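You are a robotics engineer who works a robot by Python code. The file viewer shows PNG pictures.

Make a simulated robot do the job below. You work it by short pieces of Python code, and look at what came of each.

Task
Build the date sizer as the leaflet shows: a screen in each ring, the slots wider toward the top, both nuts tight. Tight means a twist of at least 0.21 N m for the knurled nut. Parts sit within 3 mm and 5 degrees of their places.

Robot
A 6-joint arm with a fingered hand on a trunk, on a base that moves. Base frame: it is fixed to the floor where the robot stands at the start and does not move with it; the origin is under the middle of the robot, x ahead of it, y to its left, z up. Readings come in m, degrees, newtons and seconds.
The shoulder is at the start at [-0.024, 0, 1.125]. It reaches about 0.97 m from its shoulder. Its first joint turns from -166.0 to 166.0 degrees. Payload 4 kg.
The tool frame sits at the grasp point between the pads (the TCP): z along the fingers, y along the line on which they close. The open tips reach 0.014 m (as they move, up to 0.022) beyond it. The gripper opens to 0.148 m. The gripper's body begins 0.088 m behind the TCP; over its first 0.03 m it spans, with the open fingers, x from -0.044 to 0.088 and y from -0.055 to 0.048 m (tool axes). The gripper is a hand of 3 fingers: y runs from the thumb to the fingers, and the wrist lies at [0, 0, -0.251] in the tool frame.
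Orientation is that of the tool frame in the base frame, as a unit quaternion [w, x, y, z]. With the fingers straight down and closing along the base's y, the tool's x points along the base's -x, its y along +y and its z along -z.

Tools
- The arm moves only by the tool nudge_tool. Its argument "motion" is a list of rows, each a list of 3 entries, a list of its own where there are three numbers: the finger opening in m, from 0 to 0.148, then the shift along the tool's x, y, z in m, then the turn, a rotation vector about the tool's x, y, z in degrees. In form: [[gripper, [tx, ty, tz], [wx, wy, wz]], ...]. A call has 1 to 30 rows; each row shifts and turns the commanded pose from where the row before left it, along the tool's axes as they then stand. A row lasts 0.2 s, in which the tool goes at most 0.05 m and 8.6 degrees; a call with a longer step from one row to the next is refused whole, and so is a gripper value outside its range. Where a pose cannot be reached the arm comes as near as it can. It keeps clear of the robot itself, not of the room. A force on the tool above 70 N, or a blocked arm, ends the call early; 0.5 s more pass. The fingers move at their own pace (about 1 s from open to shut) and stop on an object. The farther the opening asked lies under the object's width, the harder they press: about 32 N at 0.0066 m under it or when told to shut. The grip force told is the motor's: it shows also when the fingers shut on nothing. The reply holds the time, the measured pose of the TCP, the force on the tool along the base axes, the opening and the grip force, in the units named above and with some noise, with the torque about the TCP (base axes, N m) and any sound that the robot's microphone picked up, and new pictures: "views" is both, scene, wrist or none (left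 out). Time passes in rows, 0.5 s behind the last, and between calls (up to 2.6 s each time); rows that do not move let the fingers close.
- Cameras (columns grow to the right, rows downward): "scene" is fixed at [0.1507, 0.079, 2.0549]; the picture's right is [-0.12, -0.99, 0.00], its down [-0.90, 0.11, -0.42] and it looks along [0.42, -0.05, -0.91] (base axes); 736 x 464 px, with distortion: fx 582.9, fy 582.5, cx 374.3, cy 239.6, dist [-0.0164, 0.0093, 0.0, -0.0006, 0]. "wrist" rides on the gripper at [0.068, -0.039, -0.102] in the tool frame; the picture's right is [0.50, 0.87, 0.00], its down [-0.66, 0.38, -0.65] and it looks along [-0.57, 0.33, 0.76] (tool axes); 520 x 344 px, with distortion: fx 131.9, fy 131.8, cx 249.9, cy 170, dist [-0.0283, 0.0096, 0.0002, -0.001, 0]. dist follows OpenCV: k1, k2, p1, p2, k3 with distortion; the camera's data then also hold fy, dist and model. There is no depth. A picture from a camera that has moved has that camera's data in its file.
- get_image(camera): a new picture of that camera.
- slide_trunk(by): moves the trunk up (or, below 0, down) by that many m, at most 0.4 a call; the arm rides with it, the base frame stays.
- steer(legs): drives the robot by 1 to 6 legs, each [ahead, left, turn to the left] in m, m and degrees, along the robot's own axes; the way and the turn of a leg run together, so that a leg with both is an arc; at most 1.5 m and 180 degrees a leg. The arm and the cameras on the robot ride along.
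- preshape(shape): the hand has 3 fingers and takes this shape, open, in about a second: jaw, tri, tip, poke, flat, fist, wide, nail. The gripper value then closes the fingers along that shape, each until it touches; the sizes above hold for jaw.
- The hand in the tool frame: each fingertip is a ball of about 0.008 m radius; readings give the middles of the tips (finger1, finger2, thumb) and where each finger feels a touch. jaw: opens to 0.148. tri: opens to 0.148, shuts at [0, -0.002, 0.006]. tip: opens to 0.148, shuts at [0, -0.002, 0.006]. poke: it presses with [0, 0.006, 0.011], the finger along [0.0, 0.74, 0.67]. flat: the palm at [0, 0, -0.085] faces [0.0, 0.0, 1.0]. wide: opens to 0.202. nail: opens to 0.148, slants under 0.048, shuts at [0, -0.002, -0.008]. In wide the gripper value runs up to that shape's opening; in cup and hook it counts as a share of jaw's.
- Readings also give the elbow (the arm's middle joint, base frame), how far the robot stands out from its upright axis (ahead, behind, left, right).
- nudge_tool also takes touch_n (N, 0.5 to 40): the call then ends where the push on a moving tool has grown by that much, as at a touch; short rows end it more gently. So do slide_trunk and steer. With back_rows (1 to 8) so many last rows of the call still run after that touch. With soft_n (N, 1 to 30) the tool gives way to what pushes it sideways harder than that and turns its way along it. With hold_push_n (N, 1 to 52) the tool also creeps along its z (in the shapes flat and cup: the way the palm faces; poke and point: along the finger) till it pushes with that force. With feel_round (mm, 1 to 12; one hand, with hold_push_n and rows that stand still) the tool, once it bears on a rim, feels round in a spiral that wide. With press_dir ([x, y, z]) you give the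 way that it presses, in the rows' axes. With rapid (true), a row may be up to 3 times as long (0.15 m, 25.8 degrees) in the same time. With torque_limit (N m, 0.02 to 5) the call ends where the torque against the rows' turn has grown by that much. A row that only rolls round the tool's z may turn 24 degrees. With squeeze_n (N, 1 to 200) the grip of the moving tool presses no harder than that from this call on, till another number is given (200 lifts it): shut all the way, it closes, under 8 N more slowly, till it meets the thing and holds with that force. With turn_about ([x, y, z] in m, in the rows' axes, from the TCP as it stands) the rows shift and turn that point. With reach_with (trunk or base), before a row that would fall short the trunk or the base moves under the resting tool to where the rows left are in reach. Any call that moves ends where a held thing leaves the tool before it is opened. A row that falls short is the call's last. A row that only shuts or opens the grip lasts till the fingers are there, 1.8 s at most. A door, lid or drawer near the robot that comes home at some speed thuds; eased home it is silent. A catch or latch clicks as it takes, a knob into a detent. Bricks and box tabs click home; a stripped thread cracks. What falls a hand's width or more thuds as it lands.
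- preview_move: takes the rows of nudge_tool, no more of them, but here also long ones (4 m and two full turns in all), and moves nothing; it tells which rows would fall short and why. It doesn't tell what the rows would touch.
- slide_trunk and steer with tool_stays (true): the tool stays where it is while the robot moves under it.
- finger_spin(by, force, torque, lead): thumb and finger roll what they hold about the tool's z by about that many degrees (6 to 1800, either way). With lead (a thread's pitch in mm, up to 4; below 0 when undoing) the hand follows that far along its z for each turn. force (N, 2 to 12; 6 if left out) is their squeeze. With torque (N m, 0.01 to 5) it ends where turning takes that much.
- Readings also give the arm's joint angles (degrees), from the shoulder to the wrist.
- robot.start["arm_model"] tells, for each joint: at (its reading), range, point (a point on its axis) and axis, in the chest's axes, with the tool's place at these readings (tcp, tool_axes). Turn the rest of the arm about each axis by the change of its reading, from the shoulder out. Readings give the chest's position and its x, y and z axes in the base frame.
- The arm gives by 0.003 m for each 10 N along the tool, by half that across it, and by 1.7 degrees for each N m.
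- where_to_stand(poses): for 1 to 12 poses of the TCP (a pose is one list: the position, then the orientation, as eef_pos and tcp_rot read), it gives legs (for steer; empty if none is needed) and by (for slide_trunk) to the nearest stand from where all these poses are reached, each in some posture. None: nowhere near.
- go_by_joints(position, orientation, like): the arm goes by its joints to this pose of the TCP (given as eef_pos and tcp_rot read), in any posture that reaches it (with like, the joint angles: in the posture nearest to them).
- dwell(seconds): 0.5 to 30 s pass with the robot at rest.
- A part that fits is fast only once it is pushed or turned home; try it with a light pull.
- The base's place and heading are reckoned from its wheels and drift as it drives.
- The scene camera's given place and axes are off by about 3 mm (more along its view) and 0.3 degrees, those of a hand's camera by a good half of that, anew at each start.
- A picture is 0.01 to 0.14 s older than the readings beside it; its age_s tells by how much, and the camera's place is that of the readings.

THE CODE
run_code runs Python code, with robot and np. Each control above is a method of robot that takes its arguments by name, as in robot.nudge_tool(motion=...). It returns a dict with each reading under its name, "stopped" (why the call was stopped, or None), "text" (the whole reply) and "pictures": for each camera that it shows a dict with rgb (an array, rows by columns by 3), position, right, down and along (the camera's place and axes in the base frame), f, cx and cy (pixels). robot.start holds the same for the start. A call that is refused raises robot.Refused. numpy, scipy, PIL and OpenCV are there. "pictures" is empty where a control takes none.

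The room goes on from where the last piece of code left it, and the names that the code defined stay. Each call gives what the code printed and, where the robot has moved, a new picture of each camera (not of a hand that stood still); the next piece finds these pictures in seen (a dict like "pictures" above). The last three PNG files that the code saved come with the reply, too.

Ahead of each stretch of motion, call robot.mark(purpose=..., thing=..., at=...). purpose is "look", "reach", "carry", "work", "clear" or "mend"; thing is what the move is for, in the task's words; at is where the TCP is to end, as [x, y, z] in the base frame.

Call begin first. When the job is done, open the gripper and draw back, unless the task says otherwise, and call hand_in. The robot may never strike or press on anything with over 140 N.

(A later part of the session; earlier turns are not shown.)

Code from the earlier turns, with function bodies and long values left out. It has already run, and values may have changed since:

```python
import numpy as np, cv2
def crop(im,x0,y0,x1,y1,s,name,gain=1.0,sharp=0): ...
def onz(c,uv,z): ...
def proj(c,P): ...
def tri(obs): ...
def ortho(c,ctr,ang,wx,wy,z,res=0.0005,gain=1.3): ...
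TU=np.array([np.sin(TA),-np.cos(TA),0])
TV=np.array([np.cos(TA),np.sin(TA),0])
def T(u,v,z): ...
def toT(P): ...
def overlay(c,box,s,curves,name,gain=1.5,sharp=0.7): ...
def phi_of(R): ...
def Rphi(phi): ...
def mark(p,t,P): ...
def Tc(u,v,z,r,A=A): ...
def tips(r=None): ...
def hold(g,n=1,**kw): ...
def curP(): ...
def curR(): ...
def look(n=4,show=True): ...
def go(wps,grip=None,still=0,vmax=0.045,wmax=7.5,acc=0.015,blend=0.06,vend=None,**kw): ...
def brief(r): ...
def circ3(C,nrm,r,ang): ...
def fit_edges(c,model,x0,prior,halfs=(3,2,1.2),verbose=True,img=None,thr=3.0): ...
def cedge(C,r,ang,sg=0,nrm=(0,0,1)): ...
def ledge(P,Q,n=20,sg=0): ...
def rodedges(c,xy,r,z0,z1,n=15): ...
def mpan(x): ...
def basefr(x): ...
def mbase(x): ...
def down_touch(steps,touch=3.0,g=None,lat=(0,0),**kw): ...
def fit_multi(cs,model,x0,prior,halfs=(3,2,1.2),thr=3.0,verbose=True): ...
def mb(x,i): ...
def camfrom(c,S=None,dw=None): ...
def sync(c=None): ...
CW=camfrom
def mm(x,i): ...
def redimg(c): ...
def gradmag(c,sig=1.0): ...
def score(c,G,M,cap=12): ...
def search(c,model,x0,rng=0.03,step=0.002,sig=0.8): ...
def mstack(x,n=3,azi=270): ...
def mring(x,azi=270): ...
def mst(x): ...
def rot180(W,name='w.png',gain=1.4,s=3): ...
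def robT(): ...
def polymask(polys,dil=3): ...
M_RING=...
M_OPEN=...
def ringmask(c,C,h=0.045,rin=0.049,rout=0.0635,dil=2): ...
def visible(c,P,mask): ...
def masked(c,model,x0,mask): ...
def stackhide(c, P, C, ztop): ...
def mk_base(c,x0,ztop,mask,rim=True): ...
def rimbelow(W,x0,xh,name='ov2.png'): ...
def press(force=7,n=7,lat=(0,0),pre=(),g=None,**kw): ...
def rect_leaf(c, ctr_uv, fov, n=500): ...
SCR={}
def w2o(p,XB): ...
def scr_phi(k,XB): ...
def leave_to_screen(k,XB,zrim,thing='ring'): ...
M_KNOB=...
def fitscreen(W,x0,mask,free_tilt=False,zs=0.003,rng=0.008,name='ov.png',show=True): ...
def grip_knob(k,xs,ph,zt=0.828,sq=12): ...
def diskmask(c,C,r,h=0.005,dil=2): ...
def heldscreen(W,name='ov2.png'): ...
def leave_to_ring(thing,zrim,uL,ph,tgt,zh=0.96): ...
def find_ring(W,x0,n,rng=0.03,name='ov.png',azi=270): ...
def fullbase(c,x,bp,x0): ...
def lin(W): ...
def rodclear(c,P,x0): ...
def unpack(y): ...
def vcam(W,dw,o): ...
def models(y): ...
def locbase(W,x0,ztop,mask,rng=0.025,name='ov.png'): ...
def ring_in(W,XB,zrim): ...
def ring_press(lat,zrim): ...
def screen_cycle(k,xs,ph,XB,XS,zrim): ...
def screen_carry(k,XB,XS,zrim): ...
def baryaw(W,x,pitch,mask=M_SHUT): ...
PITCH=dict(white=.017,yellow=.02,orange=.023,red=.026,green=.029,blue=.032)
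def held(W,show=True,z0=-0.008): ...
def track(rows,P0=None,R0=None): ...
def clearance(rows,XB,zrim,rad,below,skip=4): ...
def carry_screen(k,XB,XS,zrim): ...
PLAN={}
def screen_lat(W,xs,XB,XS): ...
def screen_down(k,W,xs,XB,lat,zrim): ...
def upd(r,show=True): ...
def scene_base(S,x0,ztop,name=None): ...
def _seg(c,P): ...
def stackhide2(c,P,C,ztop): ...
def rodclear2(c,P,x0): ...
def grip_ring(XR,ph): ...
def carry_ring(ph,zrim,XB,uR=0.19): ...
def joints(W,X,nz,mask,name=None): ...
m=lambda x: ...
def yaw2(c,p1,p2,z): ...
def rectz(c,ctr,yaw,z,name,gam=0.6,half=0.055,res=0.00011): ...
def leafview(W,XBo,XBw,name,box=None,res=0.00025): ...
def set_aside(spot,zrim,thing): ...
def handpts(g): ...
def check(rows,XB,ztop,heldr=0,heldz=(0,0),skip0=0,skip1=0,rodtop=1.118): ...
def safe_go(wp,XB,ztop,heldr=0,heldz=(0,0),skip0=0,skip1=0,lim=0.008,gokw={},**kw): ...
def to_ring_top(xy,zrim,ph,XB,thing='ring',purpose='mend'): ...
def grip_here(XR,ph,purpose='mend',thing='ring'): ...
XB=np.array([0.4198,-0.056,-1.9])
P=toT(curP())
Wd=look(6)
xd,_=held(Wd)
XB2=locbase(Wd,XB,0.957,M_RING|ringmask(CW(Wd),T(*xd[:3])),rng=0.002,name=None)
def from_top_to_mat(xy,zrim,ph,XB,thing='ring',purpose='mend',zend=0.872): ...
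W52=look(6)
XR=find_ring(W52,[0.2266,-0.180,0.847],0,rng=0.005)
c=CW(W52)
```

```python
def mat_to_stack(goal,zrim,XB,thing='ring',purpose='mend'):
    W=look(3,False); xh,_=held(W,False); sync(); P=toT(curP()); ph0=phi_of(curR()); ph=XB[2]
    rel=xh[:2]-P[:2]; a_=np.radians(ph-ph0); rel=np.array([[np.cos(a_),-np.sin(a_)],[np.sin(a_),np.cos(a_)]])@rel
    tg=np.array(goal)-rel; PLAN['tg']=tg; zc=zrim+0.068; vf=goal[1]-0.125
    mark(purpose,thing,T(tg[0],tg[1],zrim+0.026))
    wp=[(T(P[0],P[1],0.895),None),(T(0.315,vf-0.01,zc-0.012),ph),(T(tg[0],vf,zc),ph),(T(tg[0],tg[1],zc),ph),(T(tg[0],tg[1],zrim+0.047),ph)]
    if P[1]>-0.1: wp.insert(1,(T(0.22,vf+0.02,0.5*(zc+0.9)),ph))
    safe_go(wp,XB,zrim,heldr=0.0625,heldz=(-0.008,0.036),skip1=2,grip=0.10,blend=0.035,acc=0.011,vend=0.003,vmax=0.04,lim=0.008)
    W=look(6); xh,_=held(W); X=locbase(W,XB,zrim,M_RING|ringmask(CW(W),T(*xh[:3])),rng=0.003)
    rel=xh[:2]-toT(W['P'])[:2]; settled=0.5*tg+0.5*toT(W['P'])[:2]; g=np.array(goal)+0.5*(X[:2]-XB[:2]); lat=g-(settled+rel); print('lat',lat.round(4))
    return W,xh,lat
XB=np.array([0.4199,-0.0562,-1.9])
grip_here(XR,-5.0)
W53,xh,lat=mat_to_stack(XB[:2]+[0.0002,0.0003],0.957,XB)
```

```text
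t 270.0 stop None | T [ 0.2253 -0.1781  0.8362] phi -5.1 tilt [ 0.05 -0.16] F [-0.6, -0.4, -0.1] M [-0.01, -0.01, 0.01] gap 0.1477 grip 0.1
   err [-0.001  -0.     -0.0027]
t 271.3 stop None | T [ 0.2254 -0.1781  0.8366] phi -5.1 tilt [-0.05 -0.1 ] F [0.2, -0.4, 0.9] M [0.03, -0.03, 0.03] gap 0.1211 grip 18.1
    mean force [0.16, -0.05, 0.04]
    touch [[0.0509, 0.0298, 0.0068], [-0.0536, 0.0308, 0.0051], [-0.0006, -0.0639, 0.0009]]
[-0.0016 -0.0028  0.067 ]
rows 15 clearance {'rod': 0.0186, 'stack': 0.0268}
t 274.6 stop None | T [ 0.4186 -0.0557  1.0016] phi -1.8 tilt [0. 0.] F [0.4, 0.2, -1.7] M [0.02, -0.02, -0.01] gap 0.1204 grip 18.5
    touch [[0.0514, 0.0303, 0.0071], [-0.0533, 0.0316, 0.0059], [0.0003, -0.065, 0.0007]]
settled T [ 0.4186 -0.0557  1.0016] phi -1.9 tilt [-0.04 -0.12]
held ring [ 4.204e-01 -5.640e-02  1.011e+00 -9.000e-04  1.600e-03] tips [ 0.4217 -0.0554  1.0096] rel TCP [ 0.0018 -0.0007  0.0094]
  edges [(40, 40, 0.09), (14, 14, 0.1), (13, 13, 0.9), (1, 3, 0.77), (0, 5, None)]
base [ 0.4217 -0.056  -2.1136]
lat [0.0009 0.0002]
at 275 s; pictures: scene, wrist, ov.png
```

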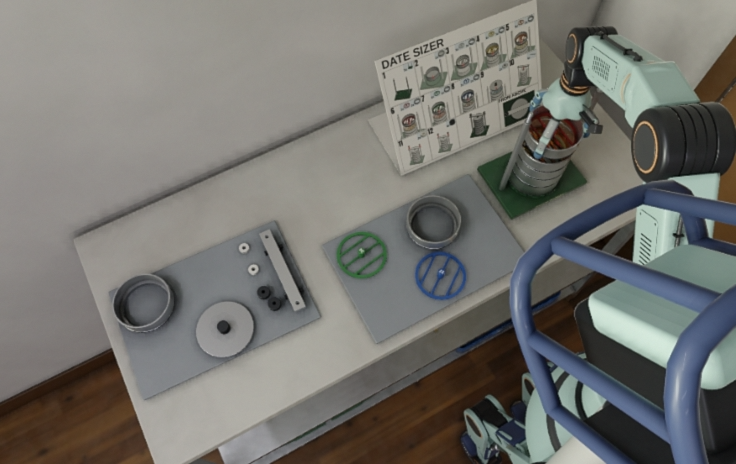

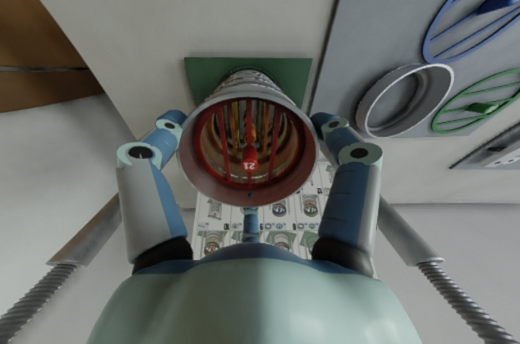

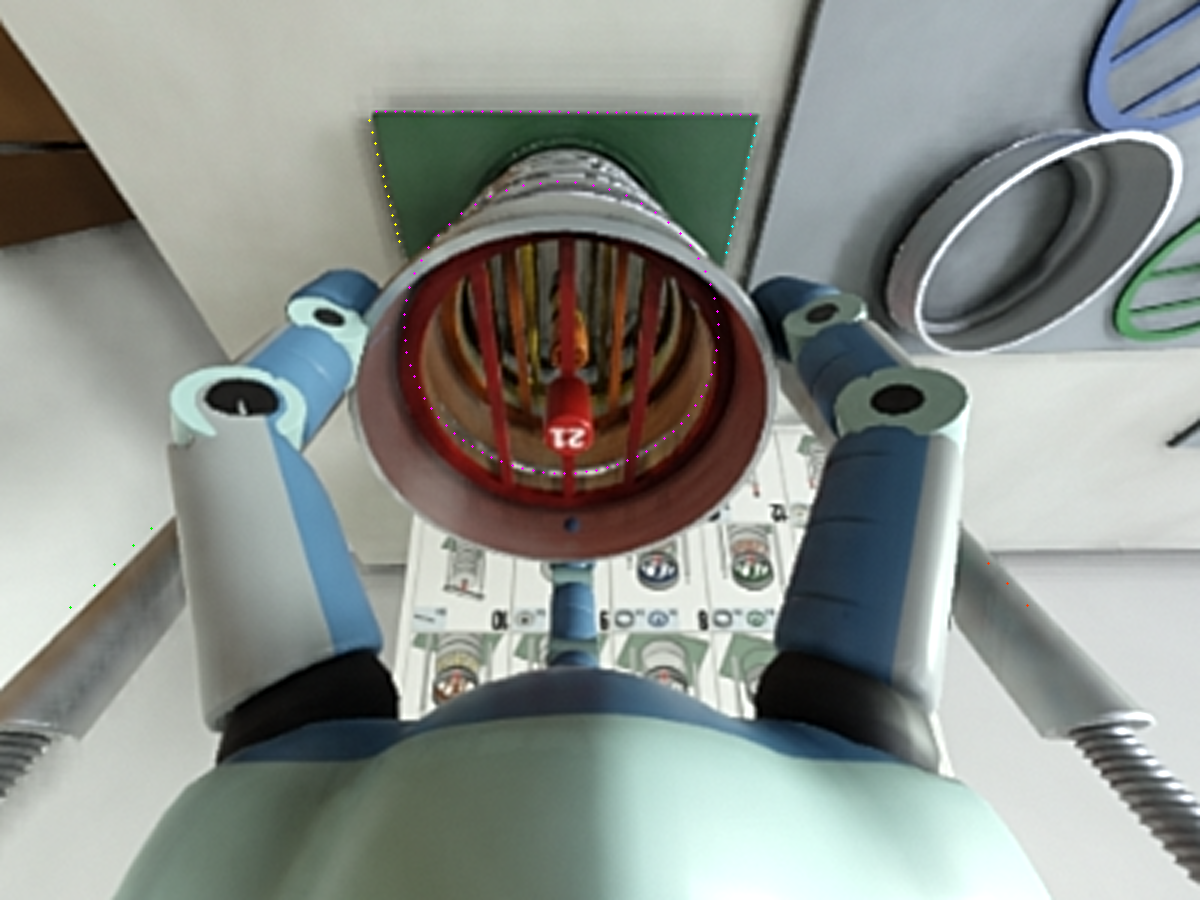

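```python
names=['ring_press','press','hold','from_top_to_mat','mat_to_stack','find_ring','grip_here','grip_ring','ring_in','leave_to_screen','go','safe_go','check','upd']
print(XB)
W,xh=ring_press((0.0002,0.0002),0.957)
print(xh.round(4))
```

```text
[ 0.4199 -0.0562 -1.9   ]
t 276.8 stop None | T [ 0.4193 -0.0559  0.9814] phi -1.8 tilt [ 0.1  -0.05] F [-0.9, 0.0, 5.3] M [-0.08, 0.04, 0.0] gap 0.1203 grip 18.2
    mean force [0.02, 0.04, 0.46]
    touch [[0.0518, 0.0299, 0.0068], [-0.0532, 0.0308, 0.0063], [0.0002, -0.064, 0.0015]]
   F uv [-0.03  0.03  0.46] M uv [-0.07 -0.06]
settled T [ 0.4193 -0.0559  0.9814] phi -1.8 tilt [ 0.2  -0.04]
held ring [ 0.421  -0.0563  0.9912 -0.0058 -0.0012] tips [ 0.4218 -0.0558  0.9894] rel TCP [ 0.0017 -0.0005  0.0098]
rise 0.0342 F [-0.9, 0.0, 5.3] M [-0.08, 0.04, 0.0]
[ 0.421  -0.0563  0.9912 -0.0058 -0.0012]
at 277 s; pictures: scene, wrist
```

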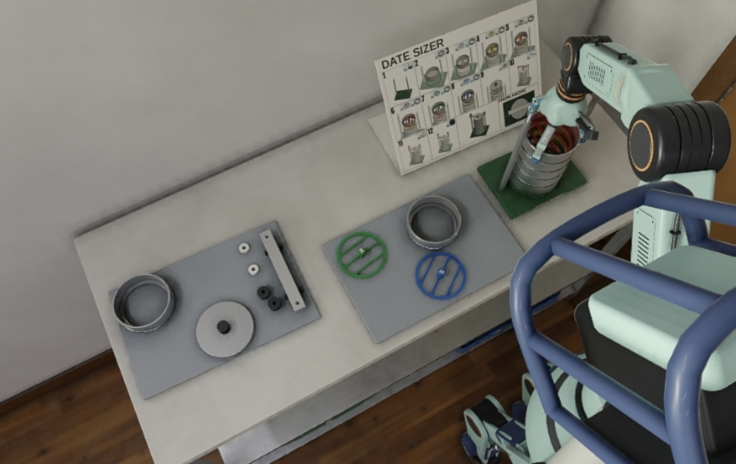

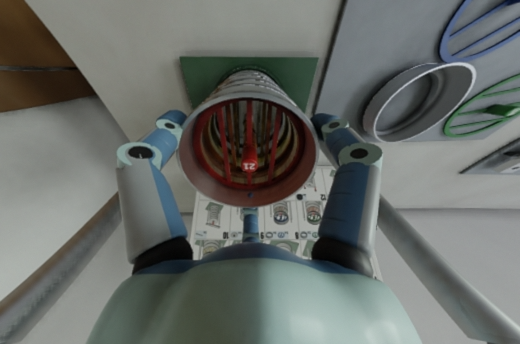

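```python
P=toT(curP()); mark('clear','ring',T(P[0],P[1]-0.135,1.035))
r=hold(0.142)
print(r.get('touch'))
from_top_to_mat((0.131,-0.054),0.991,-2,XB,thing='ring',purpose='reach')
W=look(5); XR=find_ring(W,np.array([0.131,-0.054,0.847]),1,rng=0.01)
```

```text
t 278.9 stop None | T [ 0.4193 -0.0559  0.9816] phi -1.8 tilt [-0.1   0.05] F [-0.1, 0.2, -0.6] M [0.03, -0.03, -0.04] gap 0.142 grip 0.0
    mean force [-0.26, -0.16, 0.01]
None
rows 18 clearance {'rod': 0.0252, 'stack': 0.0089}
t 282.9 stop None | T [ 0.1299 -0.0531  0.8722] phi -1.8 tilt [-0.1   0.05] F [-0.3, 0.6, -0.7] M [0.0, 0.01, -0.02] gap 0.1478 grip 0.2
settled T [ 0.1299 -0.0531  0.8722] phi -1.9 tilt [-0.22 -0.06]
  edges [(64, 72, 0.11)]
ring [ 0.1318 -0.0554  0.8477]
at 283 s; pictures: scene, wrist, ov.png
```

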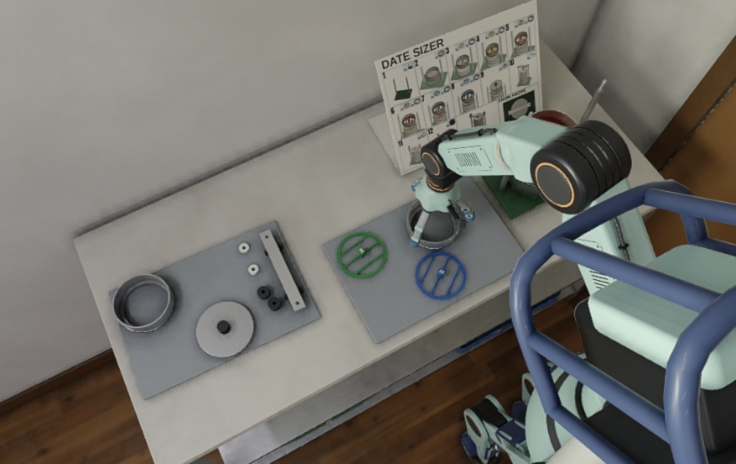

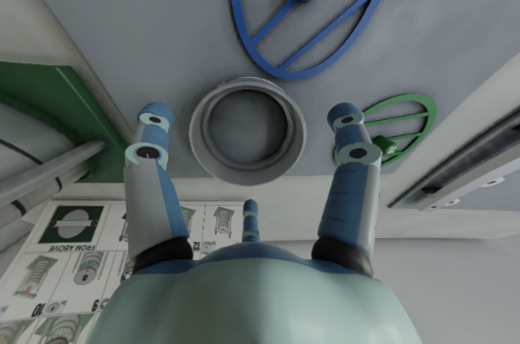

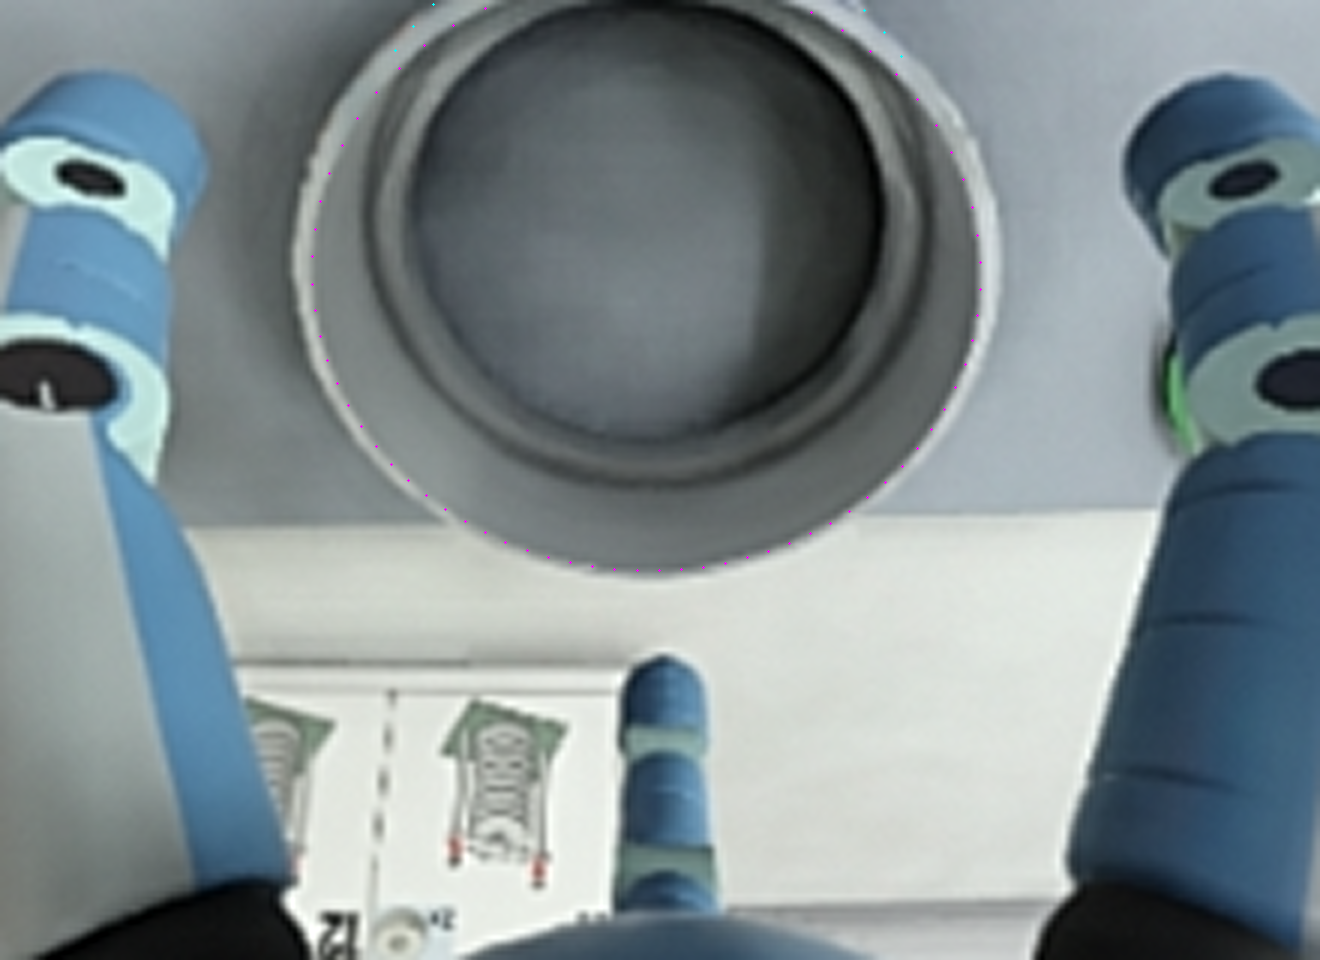

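```python
XR[2]=0.847
grip_here(XR,-1.9,purpose='reach')
W,xh,lat=mat_to_stack((XB[0]+0.0003,XB[1]),0.991,XB,thing='ring',purpose='carry')
```

```text
t 284.0 stop None | T [ 0.1306 -0.0526  0.838 ] phi -1.8 tilt [0.15 0.31] F [0.3, 1.0, 0.0] M [0.01, 0.02, -0.03] gap 0.1478 grip 0.1
   err [-0.0002  0.0016 -0.001 ]
t 285.3 stop None | T [ 0.1307 -0.0525  0.8383] phi -1.8 tilt [0.15 0.31] F [-0.3, -0.9, 0.2] M [0.01, 0.01, 0.0] gap 0.1192 grip 18.2
    mean force [-0.02, -0.22, 0.24]
    touch [[0.053, 0.0296, 0.005], [-0.0534, 0.0299, 0.0068], [0.0007, -0.0651, -0.0018]]
[-0.0005 -0.0028  0.0671]
rows 19 clearance {'rod': 0.0199, 'stack': 0.0264}
t 289.5 stop None | T [ 0.4206 -0.0543  1.0374] phi -1.8 tilt [ 0.26 -0.  ] F [0.6, -0.2, -0.9] M [-0.01, -0.01, 0.02] gap 0.119 grip 18.0
    touch [[0.0526, 0.031, 0.0062], [-0.0533, 0.0307, 0.0069], [0.0013, -0.0637, 0.0001]]
settled T [ 0.4206 -0.0543  1.0374] phi -1.9 tilt [ 0.24 -0.04]
held ring [ 0.4209 -0.0561  1.0459 -0.0052  0.0015] tips [ 0.4223 -0.0551  1.0454] rel TCP [ 0.0003 -0.0018  0.0085]
  edges [(40, 40, 0.1), (13, 13, 0.12), (2, 13, 0.13)]
base [ 0.4218 -0.0554 -2.1139]
lat [0.0009 0.0001]
at 290 s; pictures: scene, wrist, ov.png
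```

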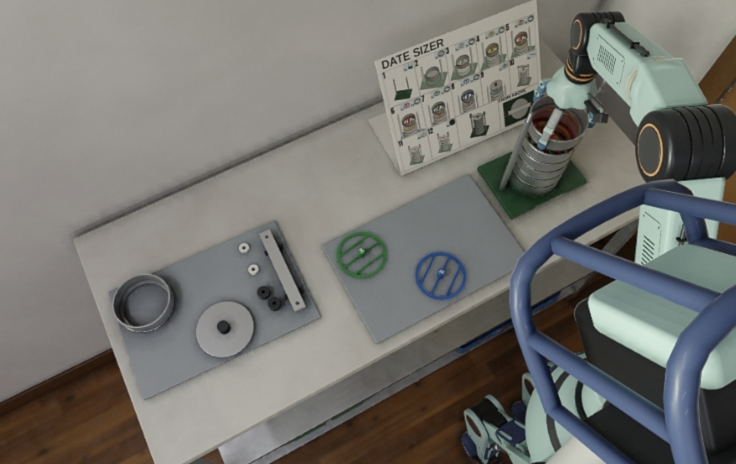

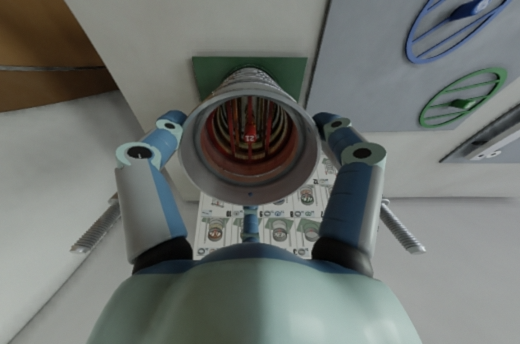

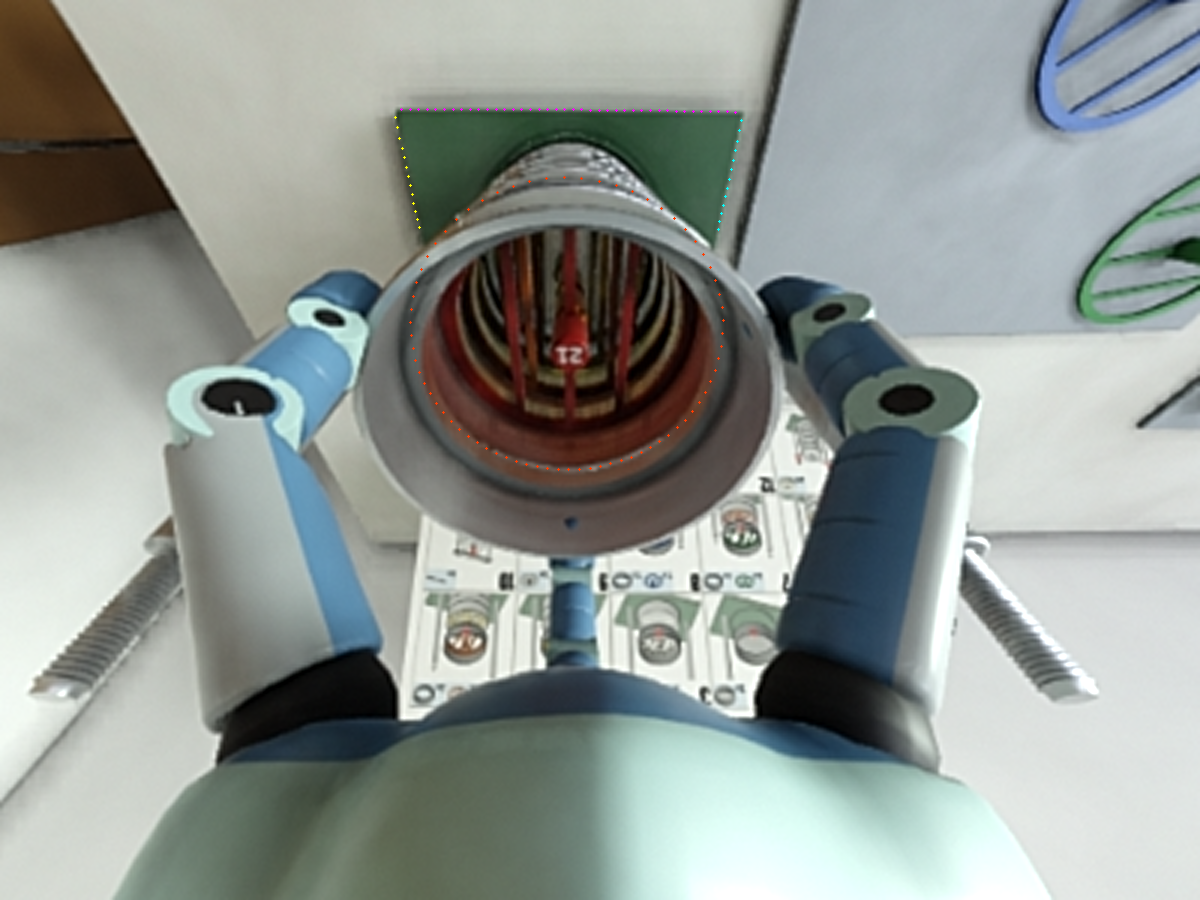

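```python
W5h=W
W,xh=ring_press((0.0,0.0002),0.991)
print(xh.round(4)); W5s=W
```

```text
t 291.8 stop None | T [ 0.4196 -0.0544  1.0166] phi -1.8 tilt [0.26 0.26] F [0.0, -0.5, 4.4] M [0.06, -0.08, -0.02] gap 0.1185 grip 17.7
    mean force [-0.02, -0.16, 1.25]
    touch [[0.0531, 0.0319, 0.0058], [-0.0528, 0.0313, 0.0057], [0.0009, -0.0642, 0.0007]]
   F uv [ 0.14 -0.08  1.25] M uv [0.1  0.03]
settled T [ 0.4196 -0.0544  1.0166] phi -1.9 tilt [0.21 0.18]
held ring [ 4.1970e-01 -5.6300e-02  1.0254e+00 -3.7000e-03 -5.0000e-04] tips [ 0.4213 -0.0553  1.0246] rel TCP [ 0.0002 -0.0018  0.0088]
rise 0.0344 F [0.0, -0.5, 4.4] M [0.06, -0.08, -0.02]
[ 4.1970e-01 -5.6300e-02  1.0254e+00 -3.7000e-03 -5.0000e-04]
at 292 s; pictures: scene, wrist
```

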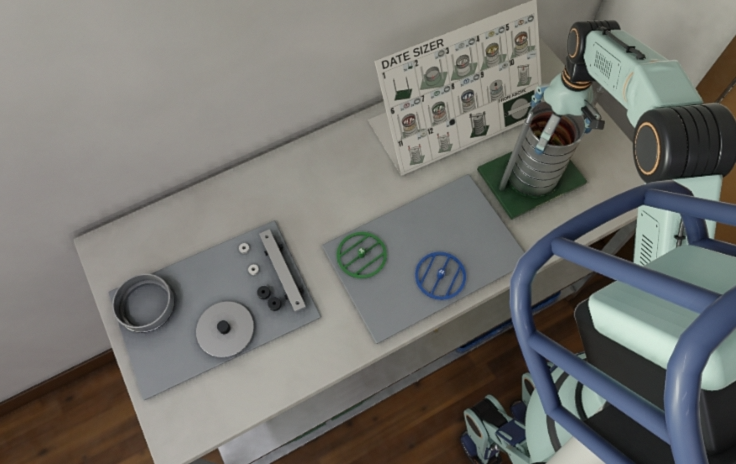

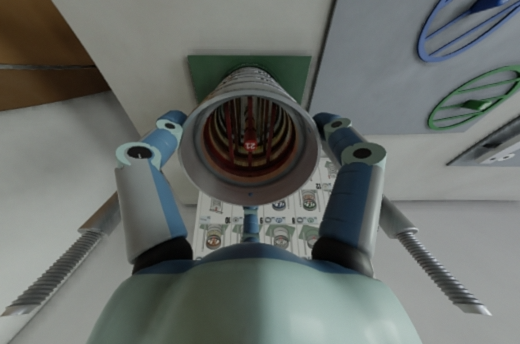

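```python
BW=np.array([0.4115,-0.0549]); BWA=-1.3
for k in ('green','blue'):
    p=w2o(SCR[k]['P'],XB); print(k,p.round(4),scr_phi(k,XB))
    x=fitscreen(W5h,np.r_[p,0.8095],M_RING,zs=0.0005,rng=0.012,name=None); SCR[k]['odo']=x[:2]
c=CW(W5s)
import inspect; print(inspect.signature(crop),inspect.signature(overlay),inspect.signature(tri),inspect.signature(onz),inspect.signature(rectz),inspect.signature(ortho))
C,eu,ev=basefr(XB)
pts=[]
for s_ in (1,-1):
    A=C+s_*0.09*eu; a=toT(A)
    for z,r_ in ((1.08,0.007),(1.12,0.004),(1.10,0.004)): pts.append(Tc(a[0],a[1],z,r_,np.r_[0:360:20]))
overlay(c,(0,180,130,330),7,pts,'a.png',1.4); overlay(c,(370,180,500,330),7,pts,'b.png',1.4)
```

```text
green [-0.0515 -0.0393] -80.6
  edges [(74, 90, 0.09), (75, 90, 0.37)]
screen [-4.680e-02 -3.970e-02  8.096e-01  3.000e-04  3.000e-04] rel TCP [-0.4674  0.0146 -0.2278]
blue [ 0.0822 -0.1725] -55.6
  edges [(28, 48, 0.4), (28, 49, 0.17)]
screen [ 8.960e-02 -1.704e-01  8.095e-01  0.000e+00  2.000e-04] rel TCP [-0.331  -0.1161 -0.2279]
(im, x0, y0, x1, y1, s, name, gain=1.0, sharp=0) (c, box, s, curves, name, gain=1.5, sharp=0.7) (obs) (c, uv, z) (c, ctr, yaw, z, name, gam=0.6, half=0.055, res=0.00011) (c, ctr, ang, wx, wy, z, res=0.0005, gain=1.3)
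at 292 s; pictures: a.png, b.png
```

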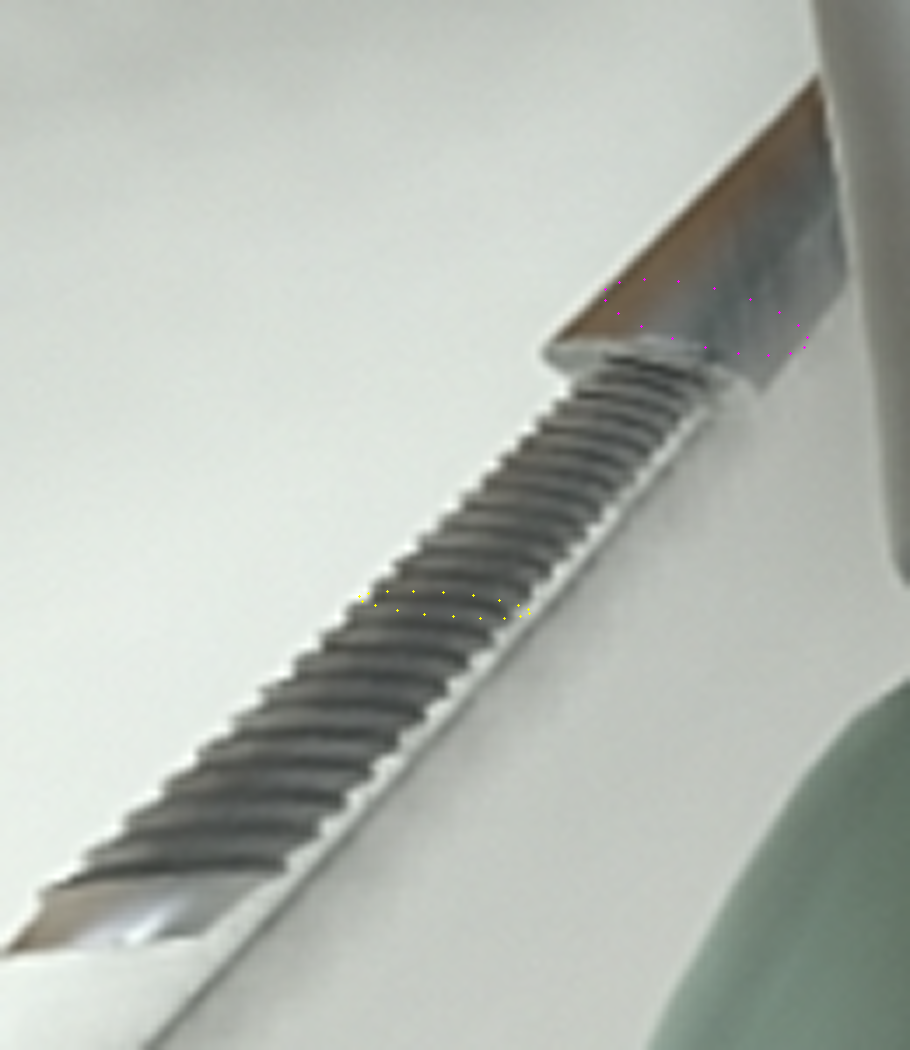

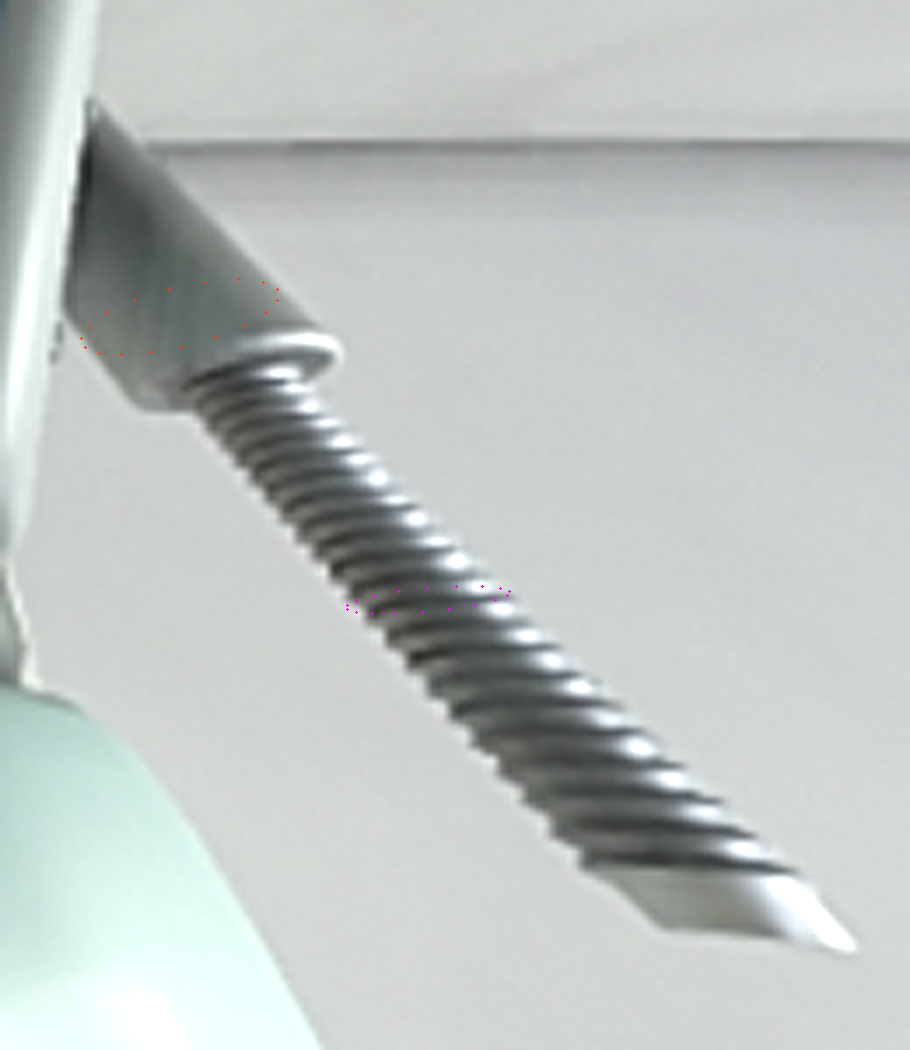

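```python
C,eu,ev=basefr(XB)
for s_,nm,pxs in ((1,'right',[(655/7,180+368/7),(110/7,180+944/7),(165/7,180+880/7)]),(-1,'left',[(370+238/7,180+372/7),(370+760/7,180+935/7),(370+690/7,180+872/7)])):
    A=C+s_*0.09*eu; zs=np.arange(1.06,1.13,0.0001); uv=proj(c,np.c_[np.full(len(zs),A[0]),np.full(len(zs),A[1]),zs])
    for p in pxs:
        d=np.linalg.norm(uv-(np.array(p)-0.5),axis=1); i=d.argmin(); print(nm,round(zs[i],4),round(d[i],2))
    from scipy.ndimage import map_coordinates
    zs=np.arange(1.088,1.108,0.00005); cp=np.array(c['position']); dirc=(cp-A)[:2]; dirc/=np.linalg.norm(dirc)
    uv=proj(c,np.c_[np.full(len(zs),A[0]+0.0037*dirc[0]),np.full(len(zs),A[1]+0.0037*dirc[1]),zs]); pr=map_coordinates(W5s['f32'].mean(2),[uv[:,1],uv[:,0]],order=3); pr-=pr.mean()
    ps=np.arange(0.0008,0.002,0.00001); am=[abs((pr*np.exp(2j*np.pi*zs/p)).sum()) for p in ps]; print('pitch',ps[np.argmax(am)])
```

```text
right 1.0846 1.26
right 1.114 0.26
right 1.1121 1.33
pitch 0.0012500000000000011
left 1.0852 1.75
left 1.1144 1.61
left 1.1122 0.84
pitch 0.001240000000000001
at 292 s; pictures: none, as the robot has not moved
```

```python
def leave_to_screen2(k,p,ph,XB,zrim):
    P=toT(curP()); mark('clear','ring',T(P[0],P[1]-0.135,zrim+0.046))
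    r=hold(0.142); assert not r.get('touch')
    mark('reach',k+' screen',T(p[0],p[1],0.83))
    z1=zrim+0.048
    wp=[(T(P[0],P[1],z1),None,0.142),(T(P[0]-0.005,P[1]-0.135,z1),None,0.12),(T(0.27,P[1]-0.135,0.6*z1+0.4*0.89),XB[2]+0.4*(ph-XB[2]),0.08),(T(p[0],p[1],0.892),ph,0.052),(T(p[0],p[1],0.868),ph,0.052)]
    return safe_go(wp,XB,zrim,grip=0.142,blend=0.03,acc=0.012,vend=0.006,lim=0.005,skip0=1)
p=np.array([-0.049,-0.041]); ph=-80.6
r=leave_to_screen2('green',p,ph,XB,1.0254)
W=look(5); xs=fitscreen(W,np.r_[p,0.8095],M_KNOB,zs=0.001)
```

```text
t 293.9 stop None | T [ 0.4197 -0.0545  1.0168] phi -1.8 tilt [0.26 0.26] F [0.0, 0.5, 0.5] M [0.01, 0.0, -0.01] gap 0.1419 grip 0.1
    mean force [0.06, 0.06, 0.39]
rows 21 clearance {'rod': 0.0243, 'stack': 0.0067}
t 298.4 stop None | T [-0.0487 -0.0403  0.8663] phi -80.8 tilt [-0.16 -0.2 ] F [-0.1, 0.5, -0.6] M [0.0, 0.04, 0.01] gap 0.0518 grip 0.0
settled T [-0.0487 -0.0403  0.8663] phi -80.9 tilt [-0.11 -0.12]
  edges [(65, 66, 0.14), (19, 64, 0.72)]
screen [-5.110e-02 -3.630e-02  8.087e-01 -2.000e-04 -0.000e+00] rel TCP [-0.0024  0.0041 -0.0576]
at 298 s; pictures: scene, wrist, ov.png
```

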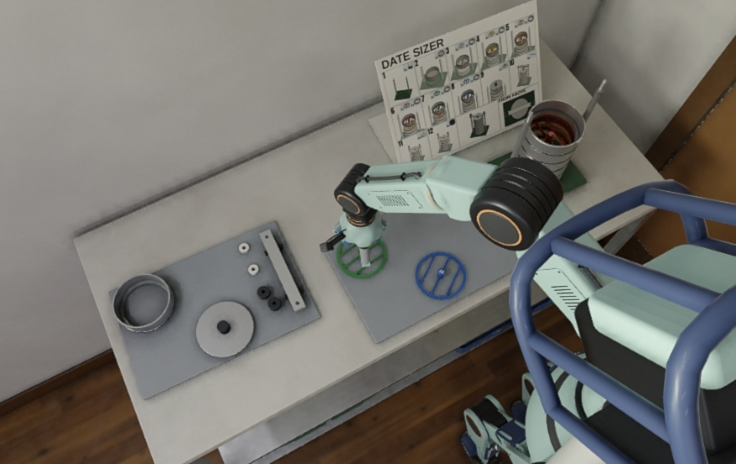

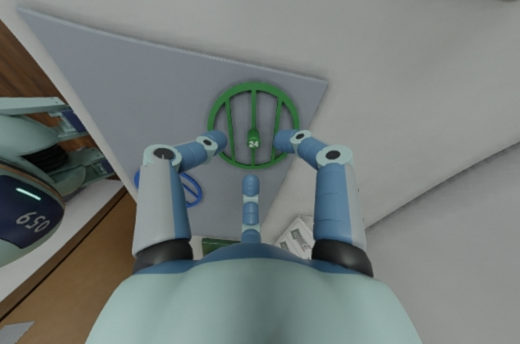

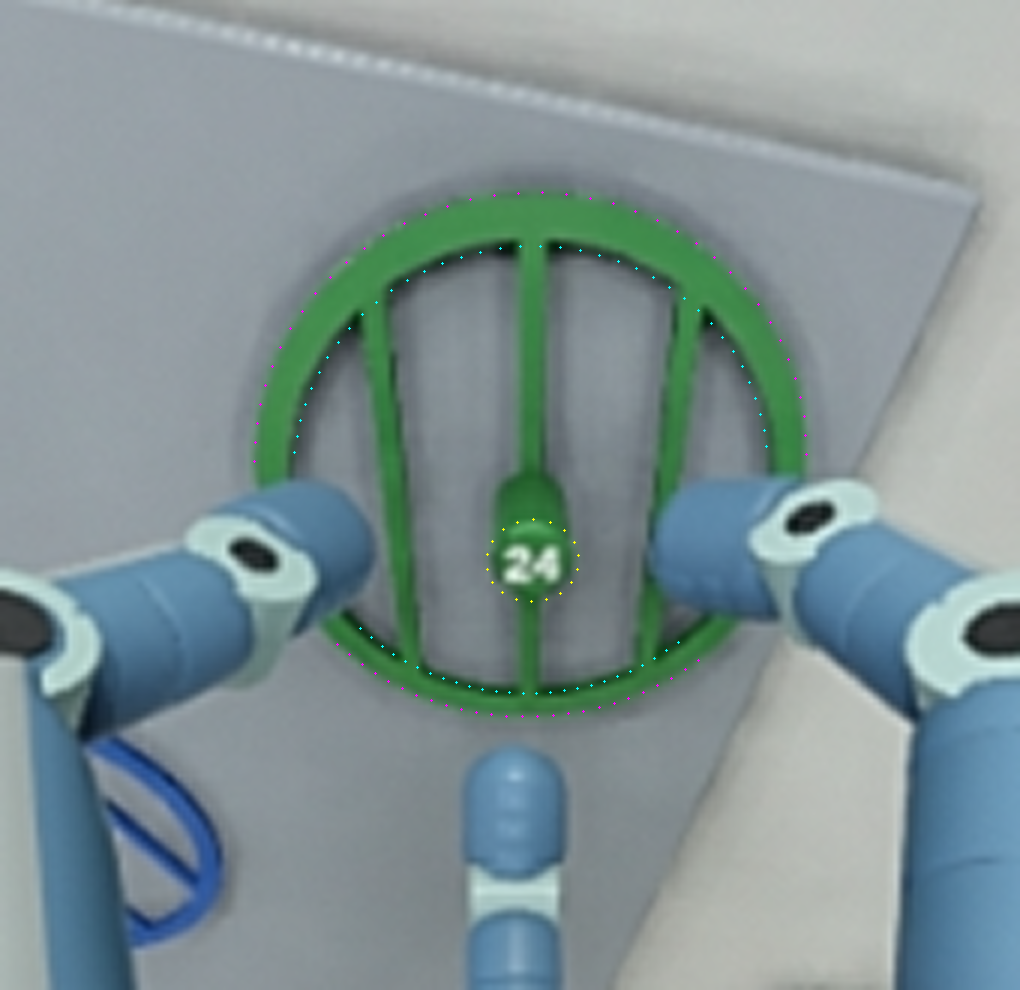

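```python
r=grip_knob('green',xs,-80.6,zt=0.829)
```

```text
t 299.5 stop None | T [-0.0519 -0.0346  0.8298] phi -80.8 tilt [-0.16 -0.2 ] F [0.0, -0.2, -0.1] M [-0.01, 0.01, -0.02] gap 0.0518 grip 0.1
t 301.8 stop None | T [-0.0518 -0.0346  0.8298] phi -80.8 tilt [-0.16 -0.2 ] F [-0.7, 0.7, 0.6] M [-0.03, 0.0, 0.01] gap 0.0108 grip 8.9
    mean force [0.01, 0.11, 0.13]
    touch [[0.0056, 0.0044, 0.0053], [-0.0089, 0.0059, 0.0063], [0.0002, -0.0057, 0.0059]]
[-0.0019  0.0022  0.0131] [[0.0104, 0.0067, 0.0061], [-0.0136, 0.0079, 0.0051], [-0.0004, -0.0108, 0.0059]]
at 302 s; pictures: scene, wrist
```

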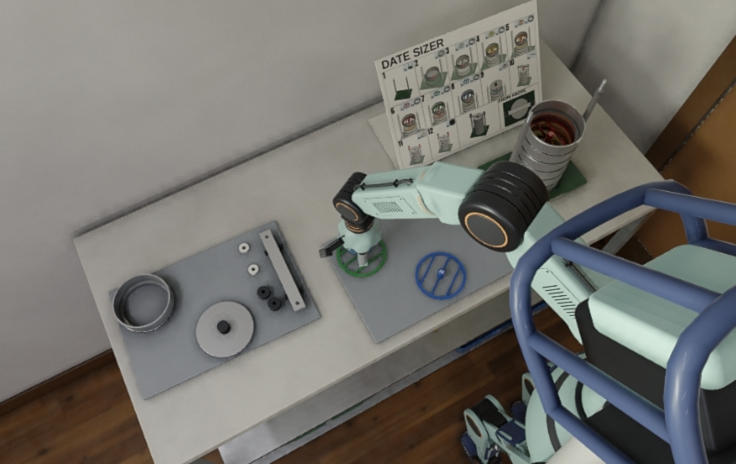

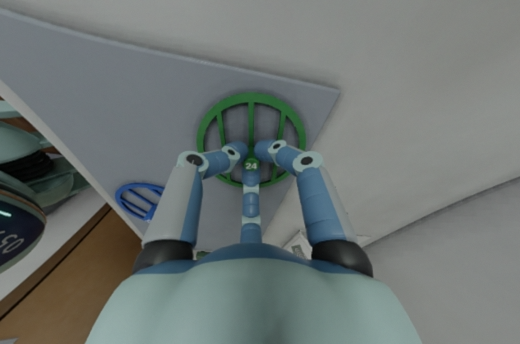

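```python
def carry_screen(k,XB,XS,zrim):
    sync(); P=toT(curP()); ph0=phi_of(curR()); ph=XB[2]; rel=Rphi(ph).apply([*tips()[0][:2],0]); tg=np.array([XS[0]-rel@TU,XS[1]-rel@TV+0.0007])
    mark('carry',k+' screen',T(tg[0],tg[1],zrim-0.007))
    zc=zrim+0.049; vf=XS[1]-0.105
    wp=[(T(P[0],P[1],0.885),ph0),(T(0.30,vf-0.005,zc-0.012),ph0+0.8*(ph-ph0)),(T(tg[0],vf,zc),ph),(T(tg[0],tg[1],zc),ph),(T(tg[0],tg[1],zrim+0.033),ph)]
    PLAN['tg']=tg
    return safe_go(wp,XB,zrim,heldr=0.059,heldz=(0.02,0.027),skip1=2,lim=0.010,grip=0.0,blend=0.045,acc=0.011,vmax=0.04,vend=0.003)
XS=np.array([0.4199,-0.0562])
W,xs,X,lat=screen_carry('green',XB,XS,1.0254)
lat=screen_lat(W,xs,XB,XS); print(baryaw(W,xs,PITCH['green']))
```

```text
rows 22 clearance {'rod': 0.0231, 'stack': 0.016}
t 306.7 stop None | T [ 0.4195 -0.0563  1.0594] phi -1.6 tilt [-0.1  -0.21] F [-0.6, 0.1, -0.3] M [0.0, -0.02, 0.0] gap 0.0114 grip 12.2
    touch [[0.0049, 0.0046, 0.0046], [-0.0089, 0.0059, 0.0044], [0.0005, -0.0054, 0.0051]]
settled T [ 0.4195 -0.0563  1.0594] phi -1.6 tilt [-0.02 -0.16]
held screen [ 0.4179 -0.0554  1.0391  0.016   0.0024] tips [ 0.4189 -0.0537  1.0544]
  edges [(40, 40, 0.08), (14, 14, 0.23), (2, 14, 0.09), (27, 27, 0.1), (9, 9, 0.19), (6, 6, 0.09), (27, 29, 0.01)]
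base [ 0.419  -0.0555 -1.867 ]
lat by base [ 0.001  -0.0002] by ring [ 0.002  -0.0008]
lat [0.0012 0.0003]
-1.75
at 307 s; pictures: scene, wrist, ov2.png, ov.png
```

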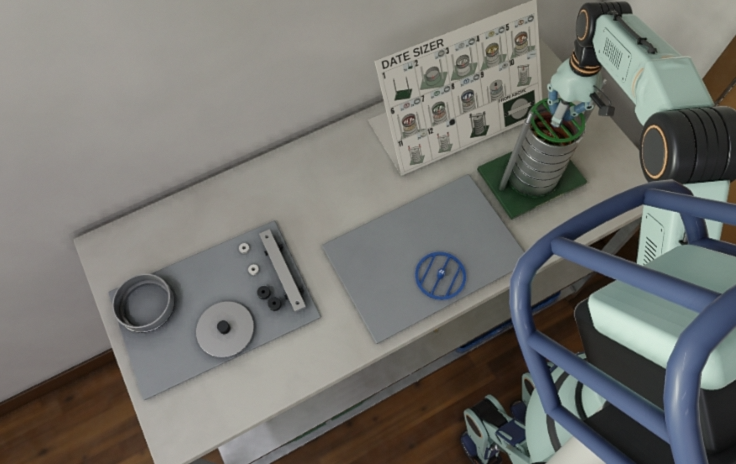

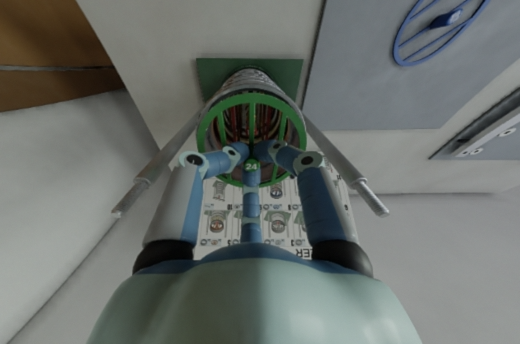

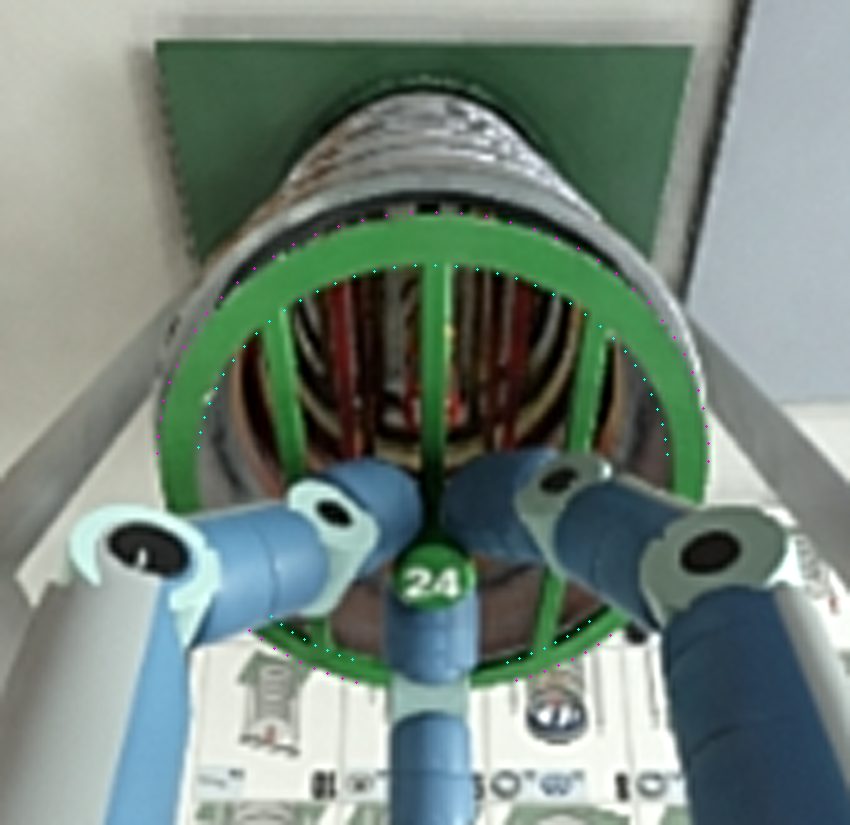

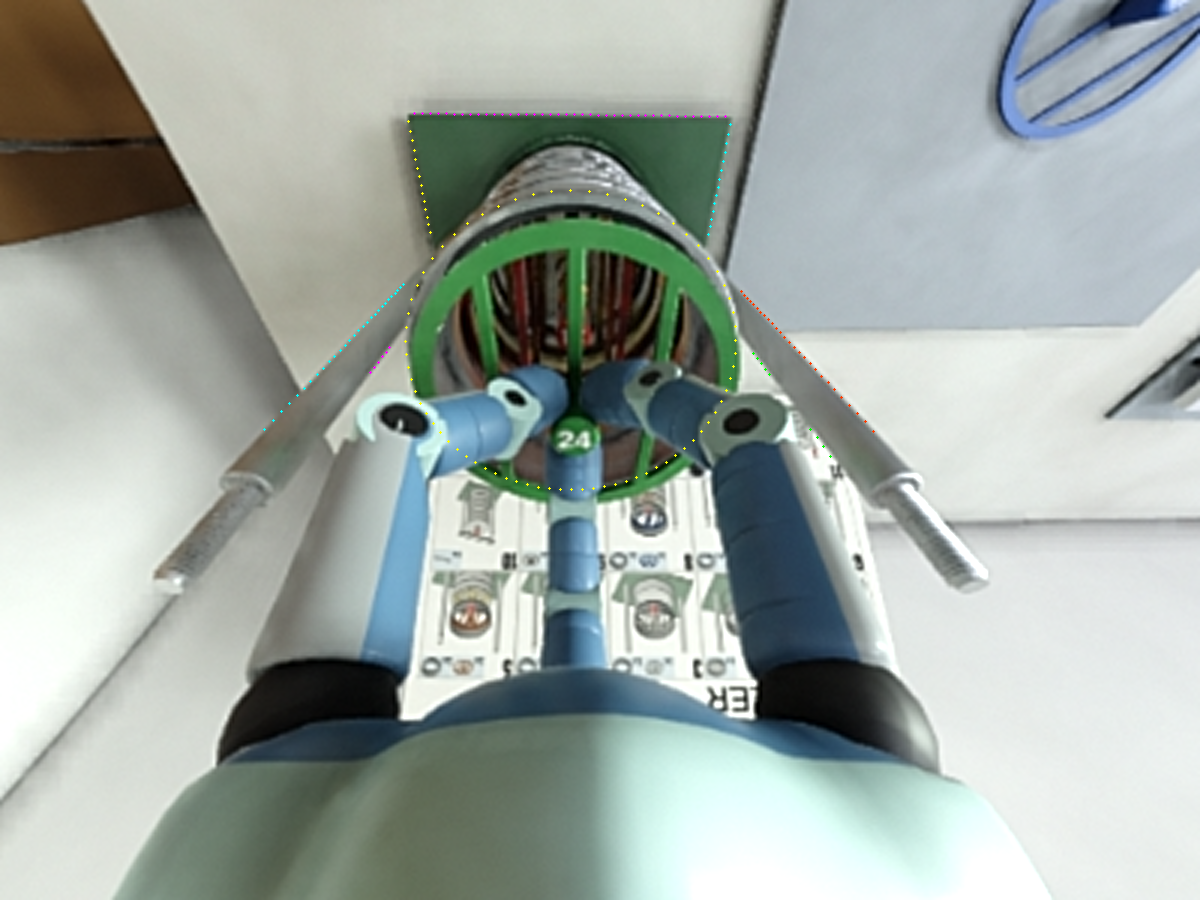

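```python
W=screen_down('green',W,xs,XB,np.array([0.0014,-0.0001]),1.0254)
xs=heldscreen(W); print(baryaw(W,xs,PITCH['green']), 'screen top below rim',round(1.0254-xs[2],4))
```

```text
turn -0.1499999999999999
t 309.9 stop None | T [ 0.422  -0.0564  1.0172] phi -1.5 tilt [-0.1   0.05] F [0.7, -1.0, 4.7] M [0.03, -0.03, -0.02] gap 0.0117 grip 11.7
    mean force [-0.29, -0.14, 1.78]
    touch [[0.0066, 0.0041, 0.0049], [-0.0092, 0.0062, 0.005], [0.0004, -0.0043, 0.0052]]
depth -0.0082
settled T [ 0.422  -0.0564  1.0172] phi -1.6 tilt [-0.   -0.07]
held screen [ 0.4217 -0.0531  0.9978  0.0295  0.0066] tips [ 0.4219 -0.0535  1.0122]
14.0 screen top below rim 0.0276
at 310 s; pictures: scene, wrist, ov2.png
```

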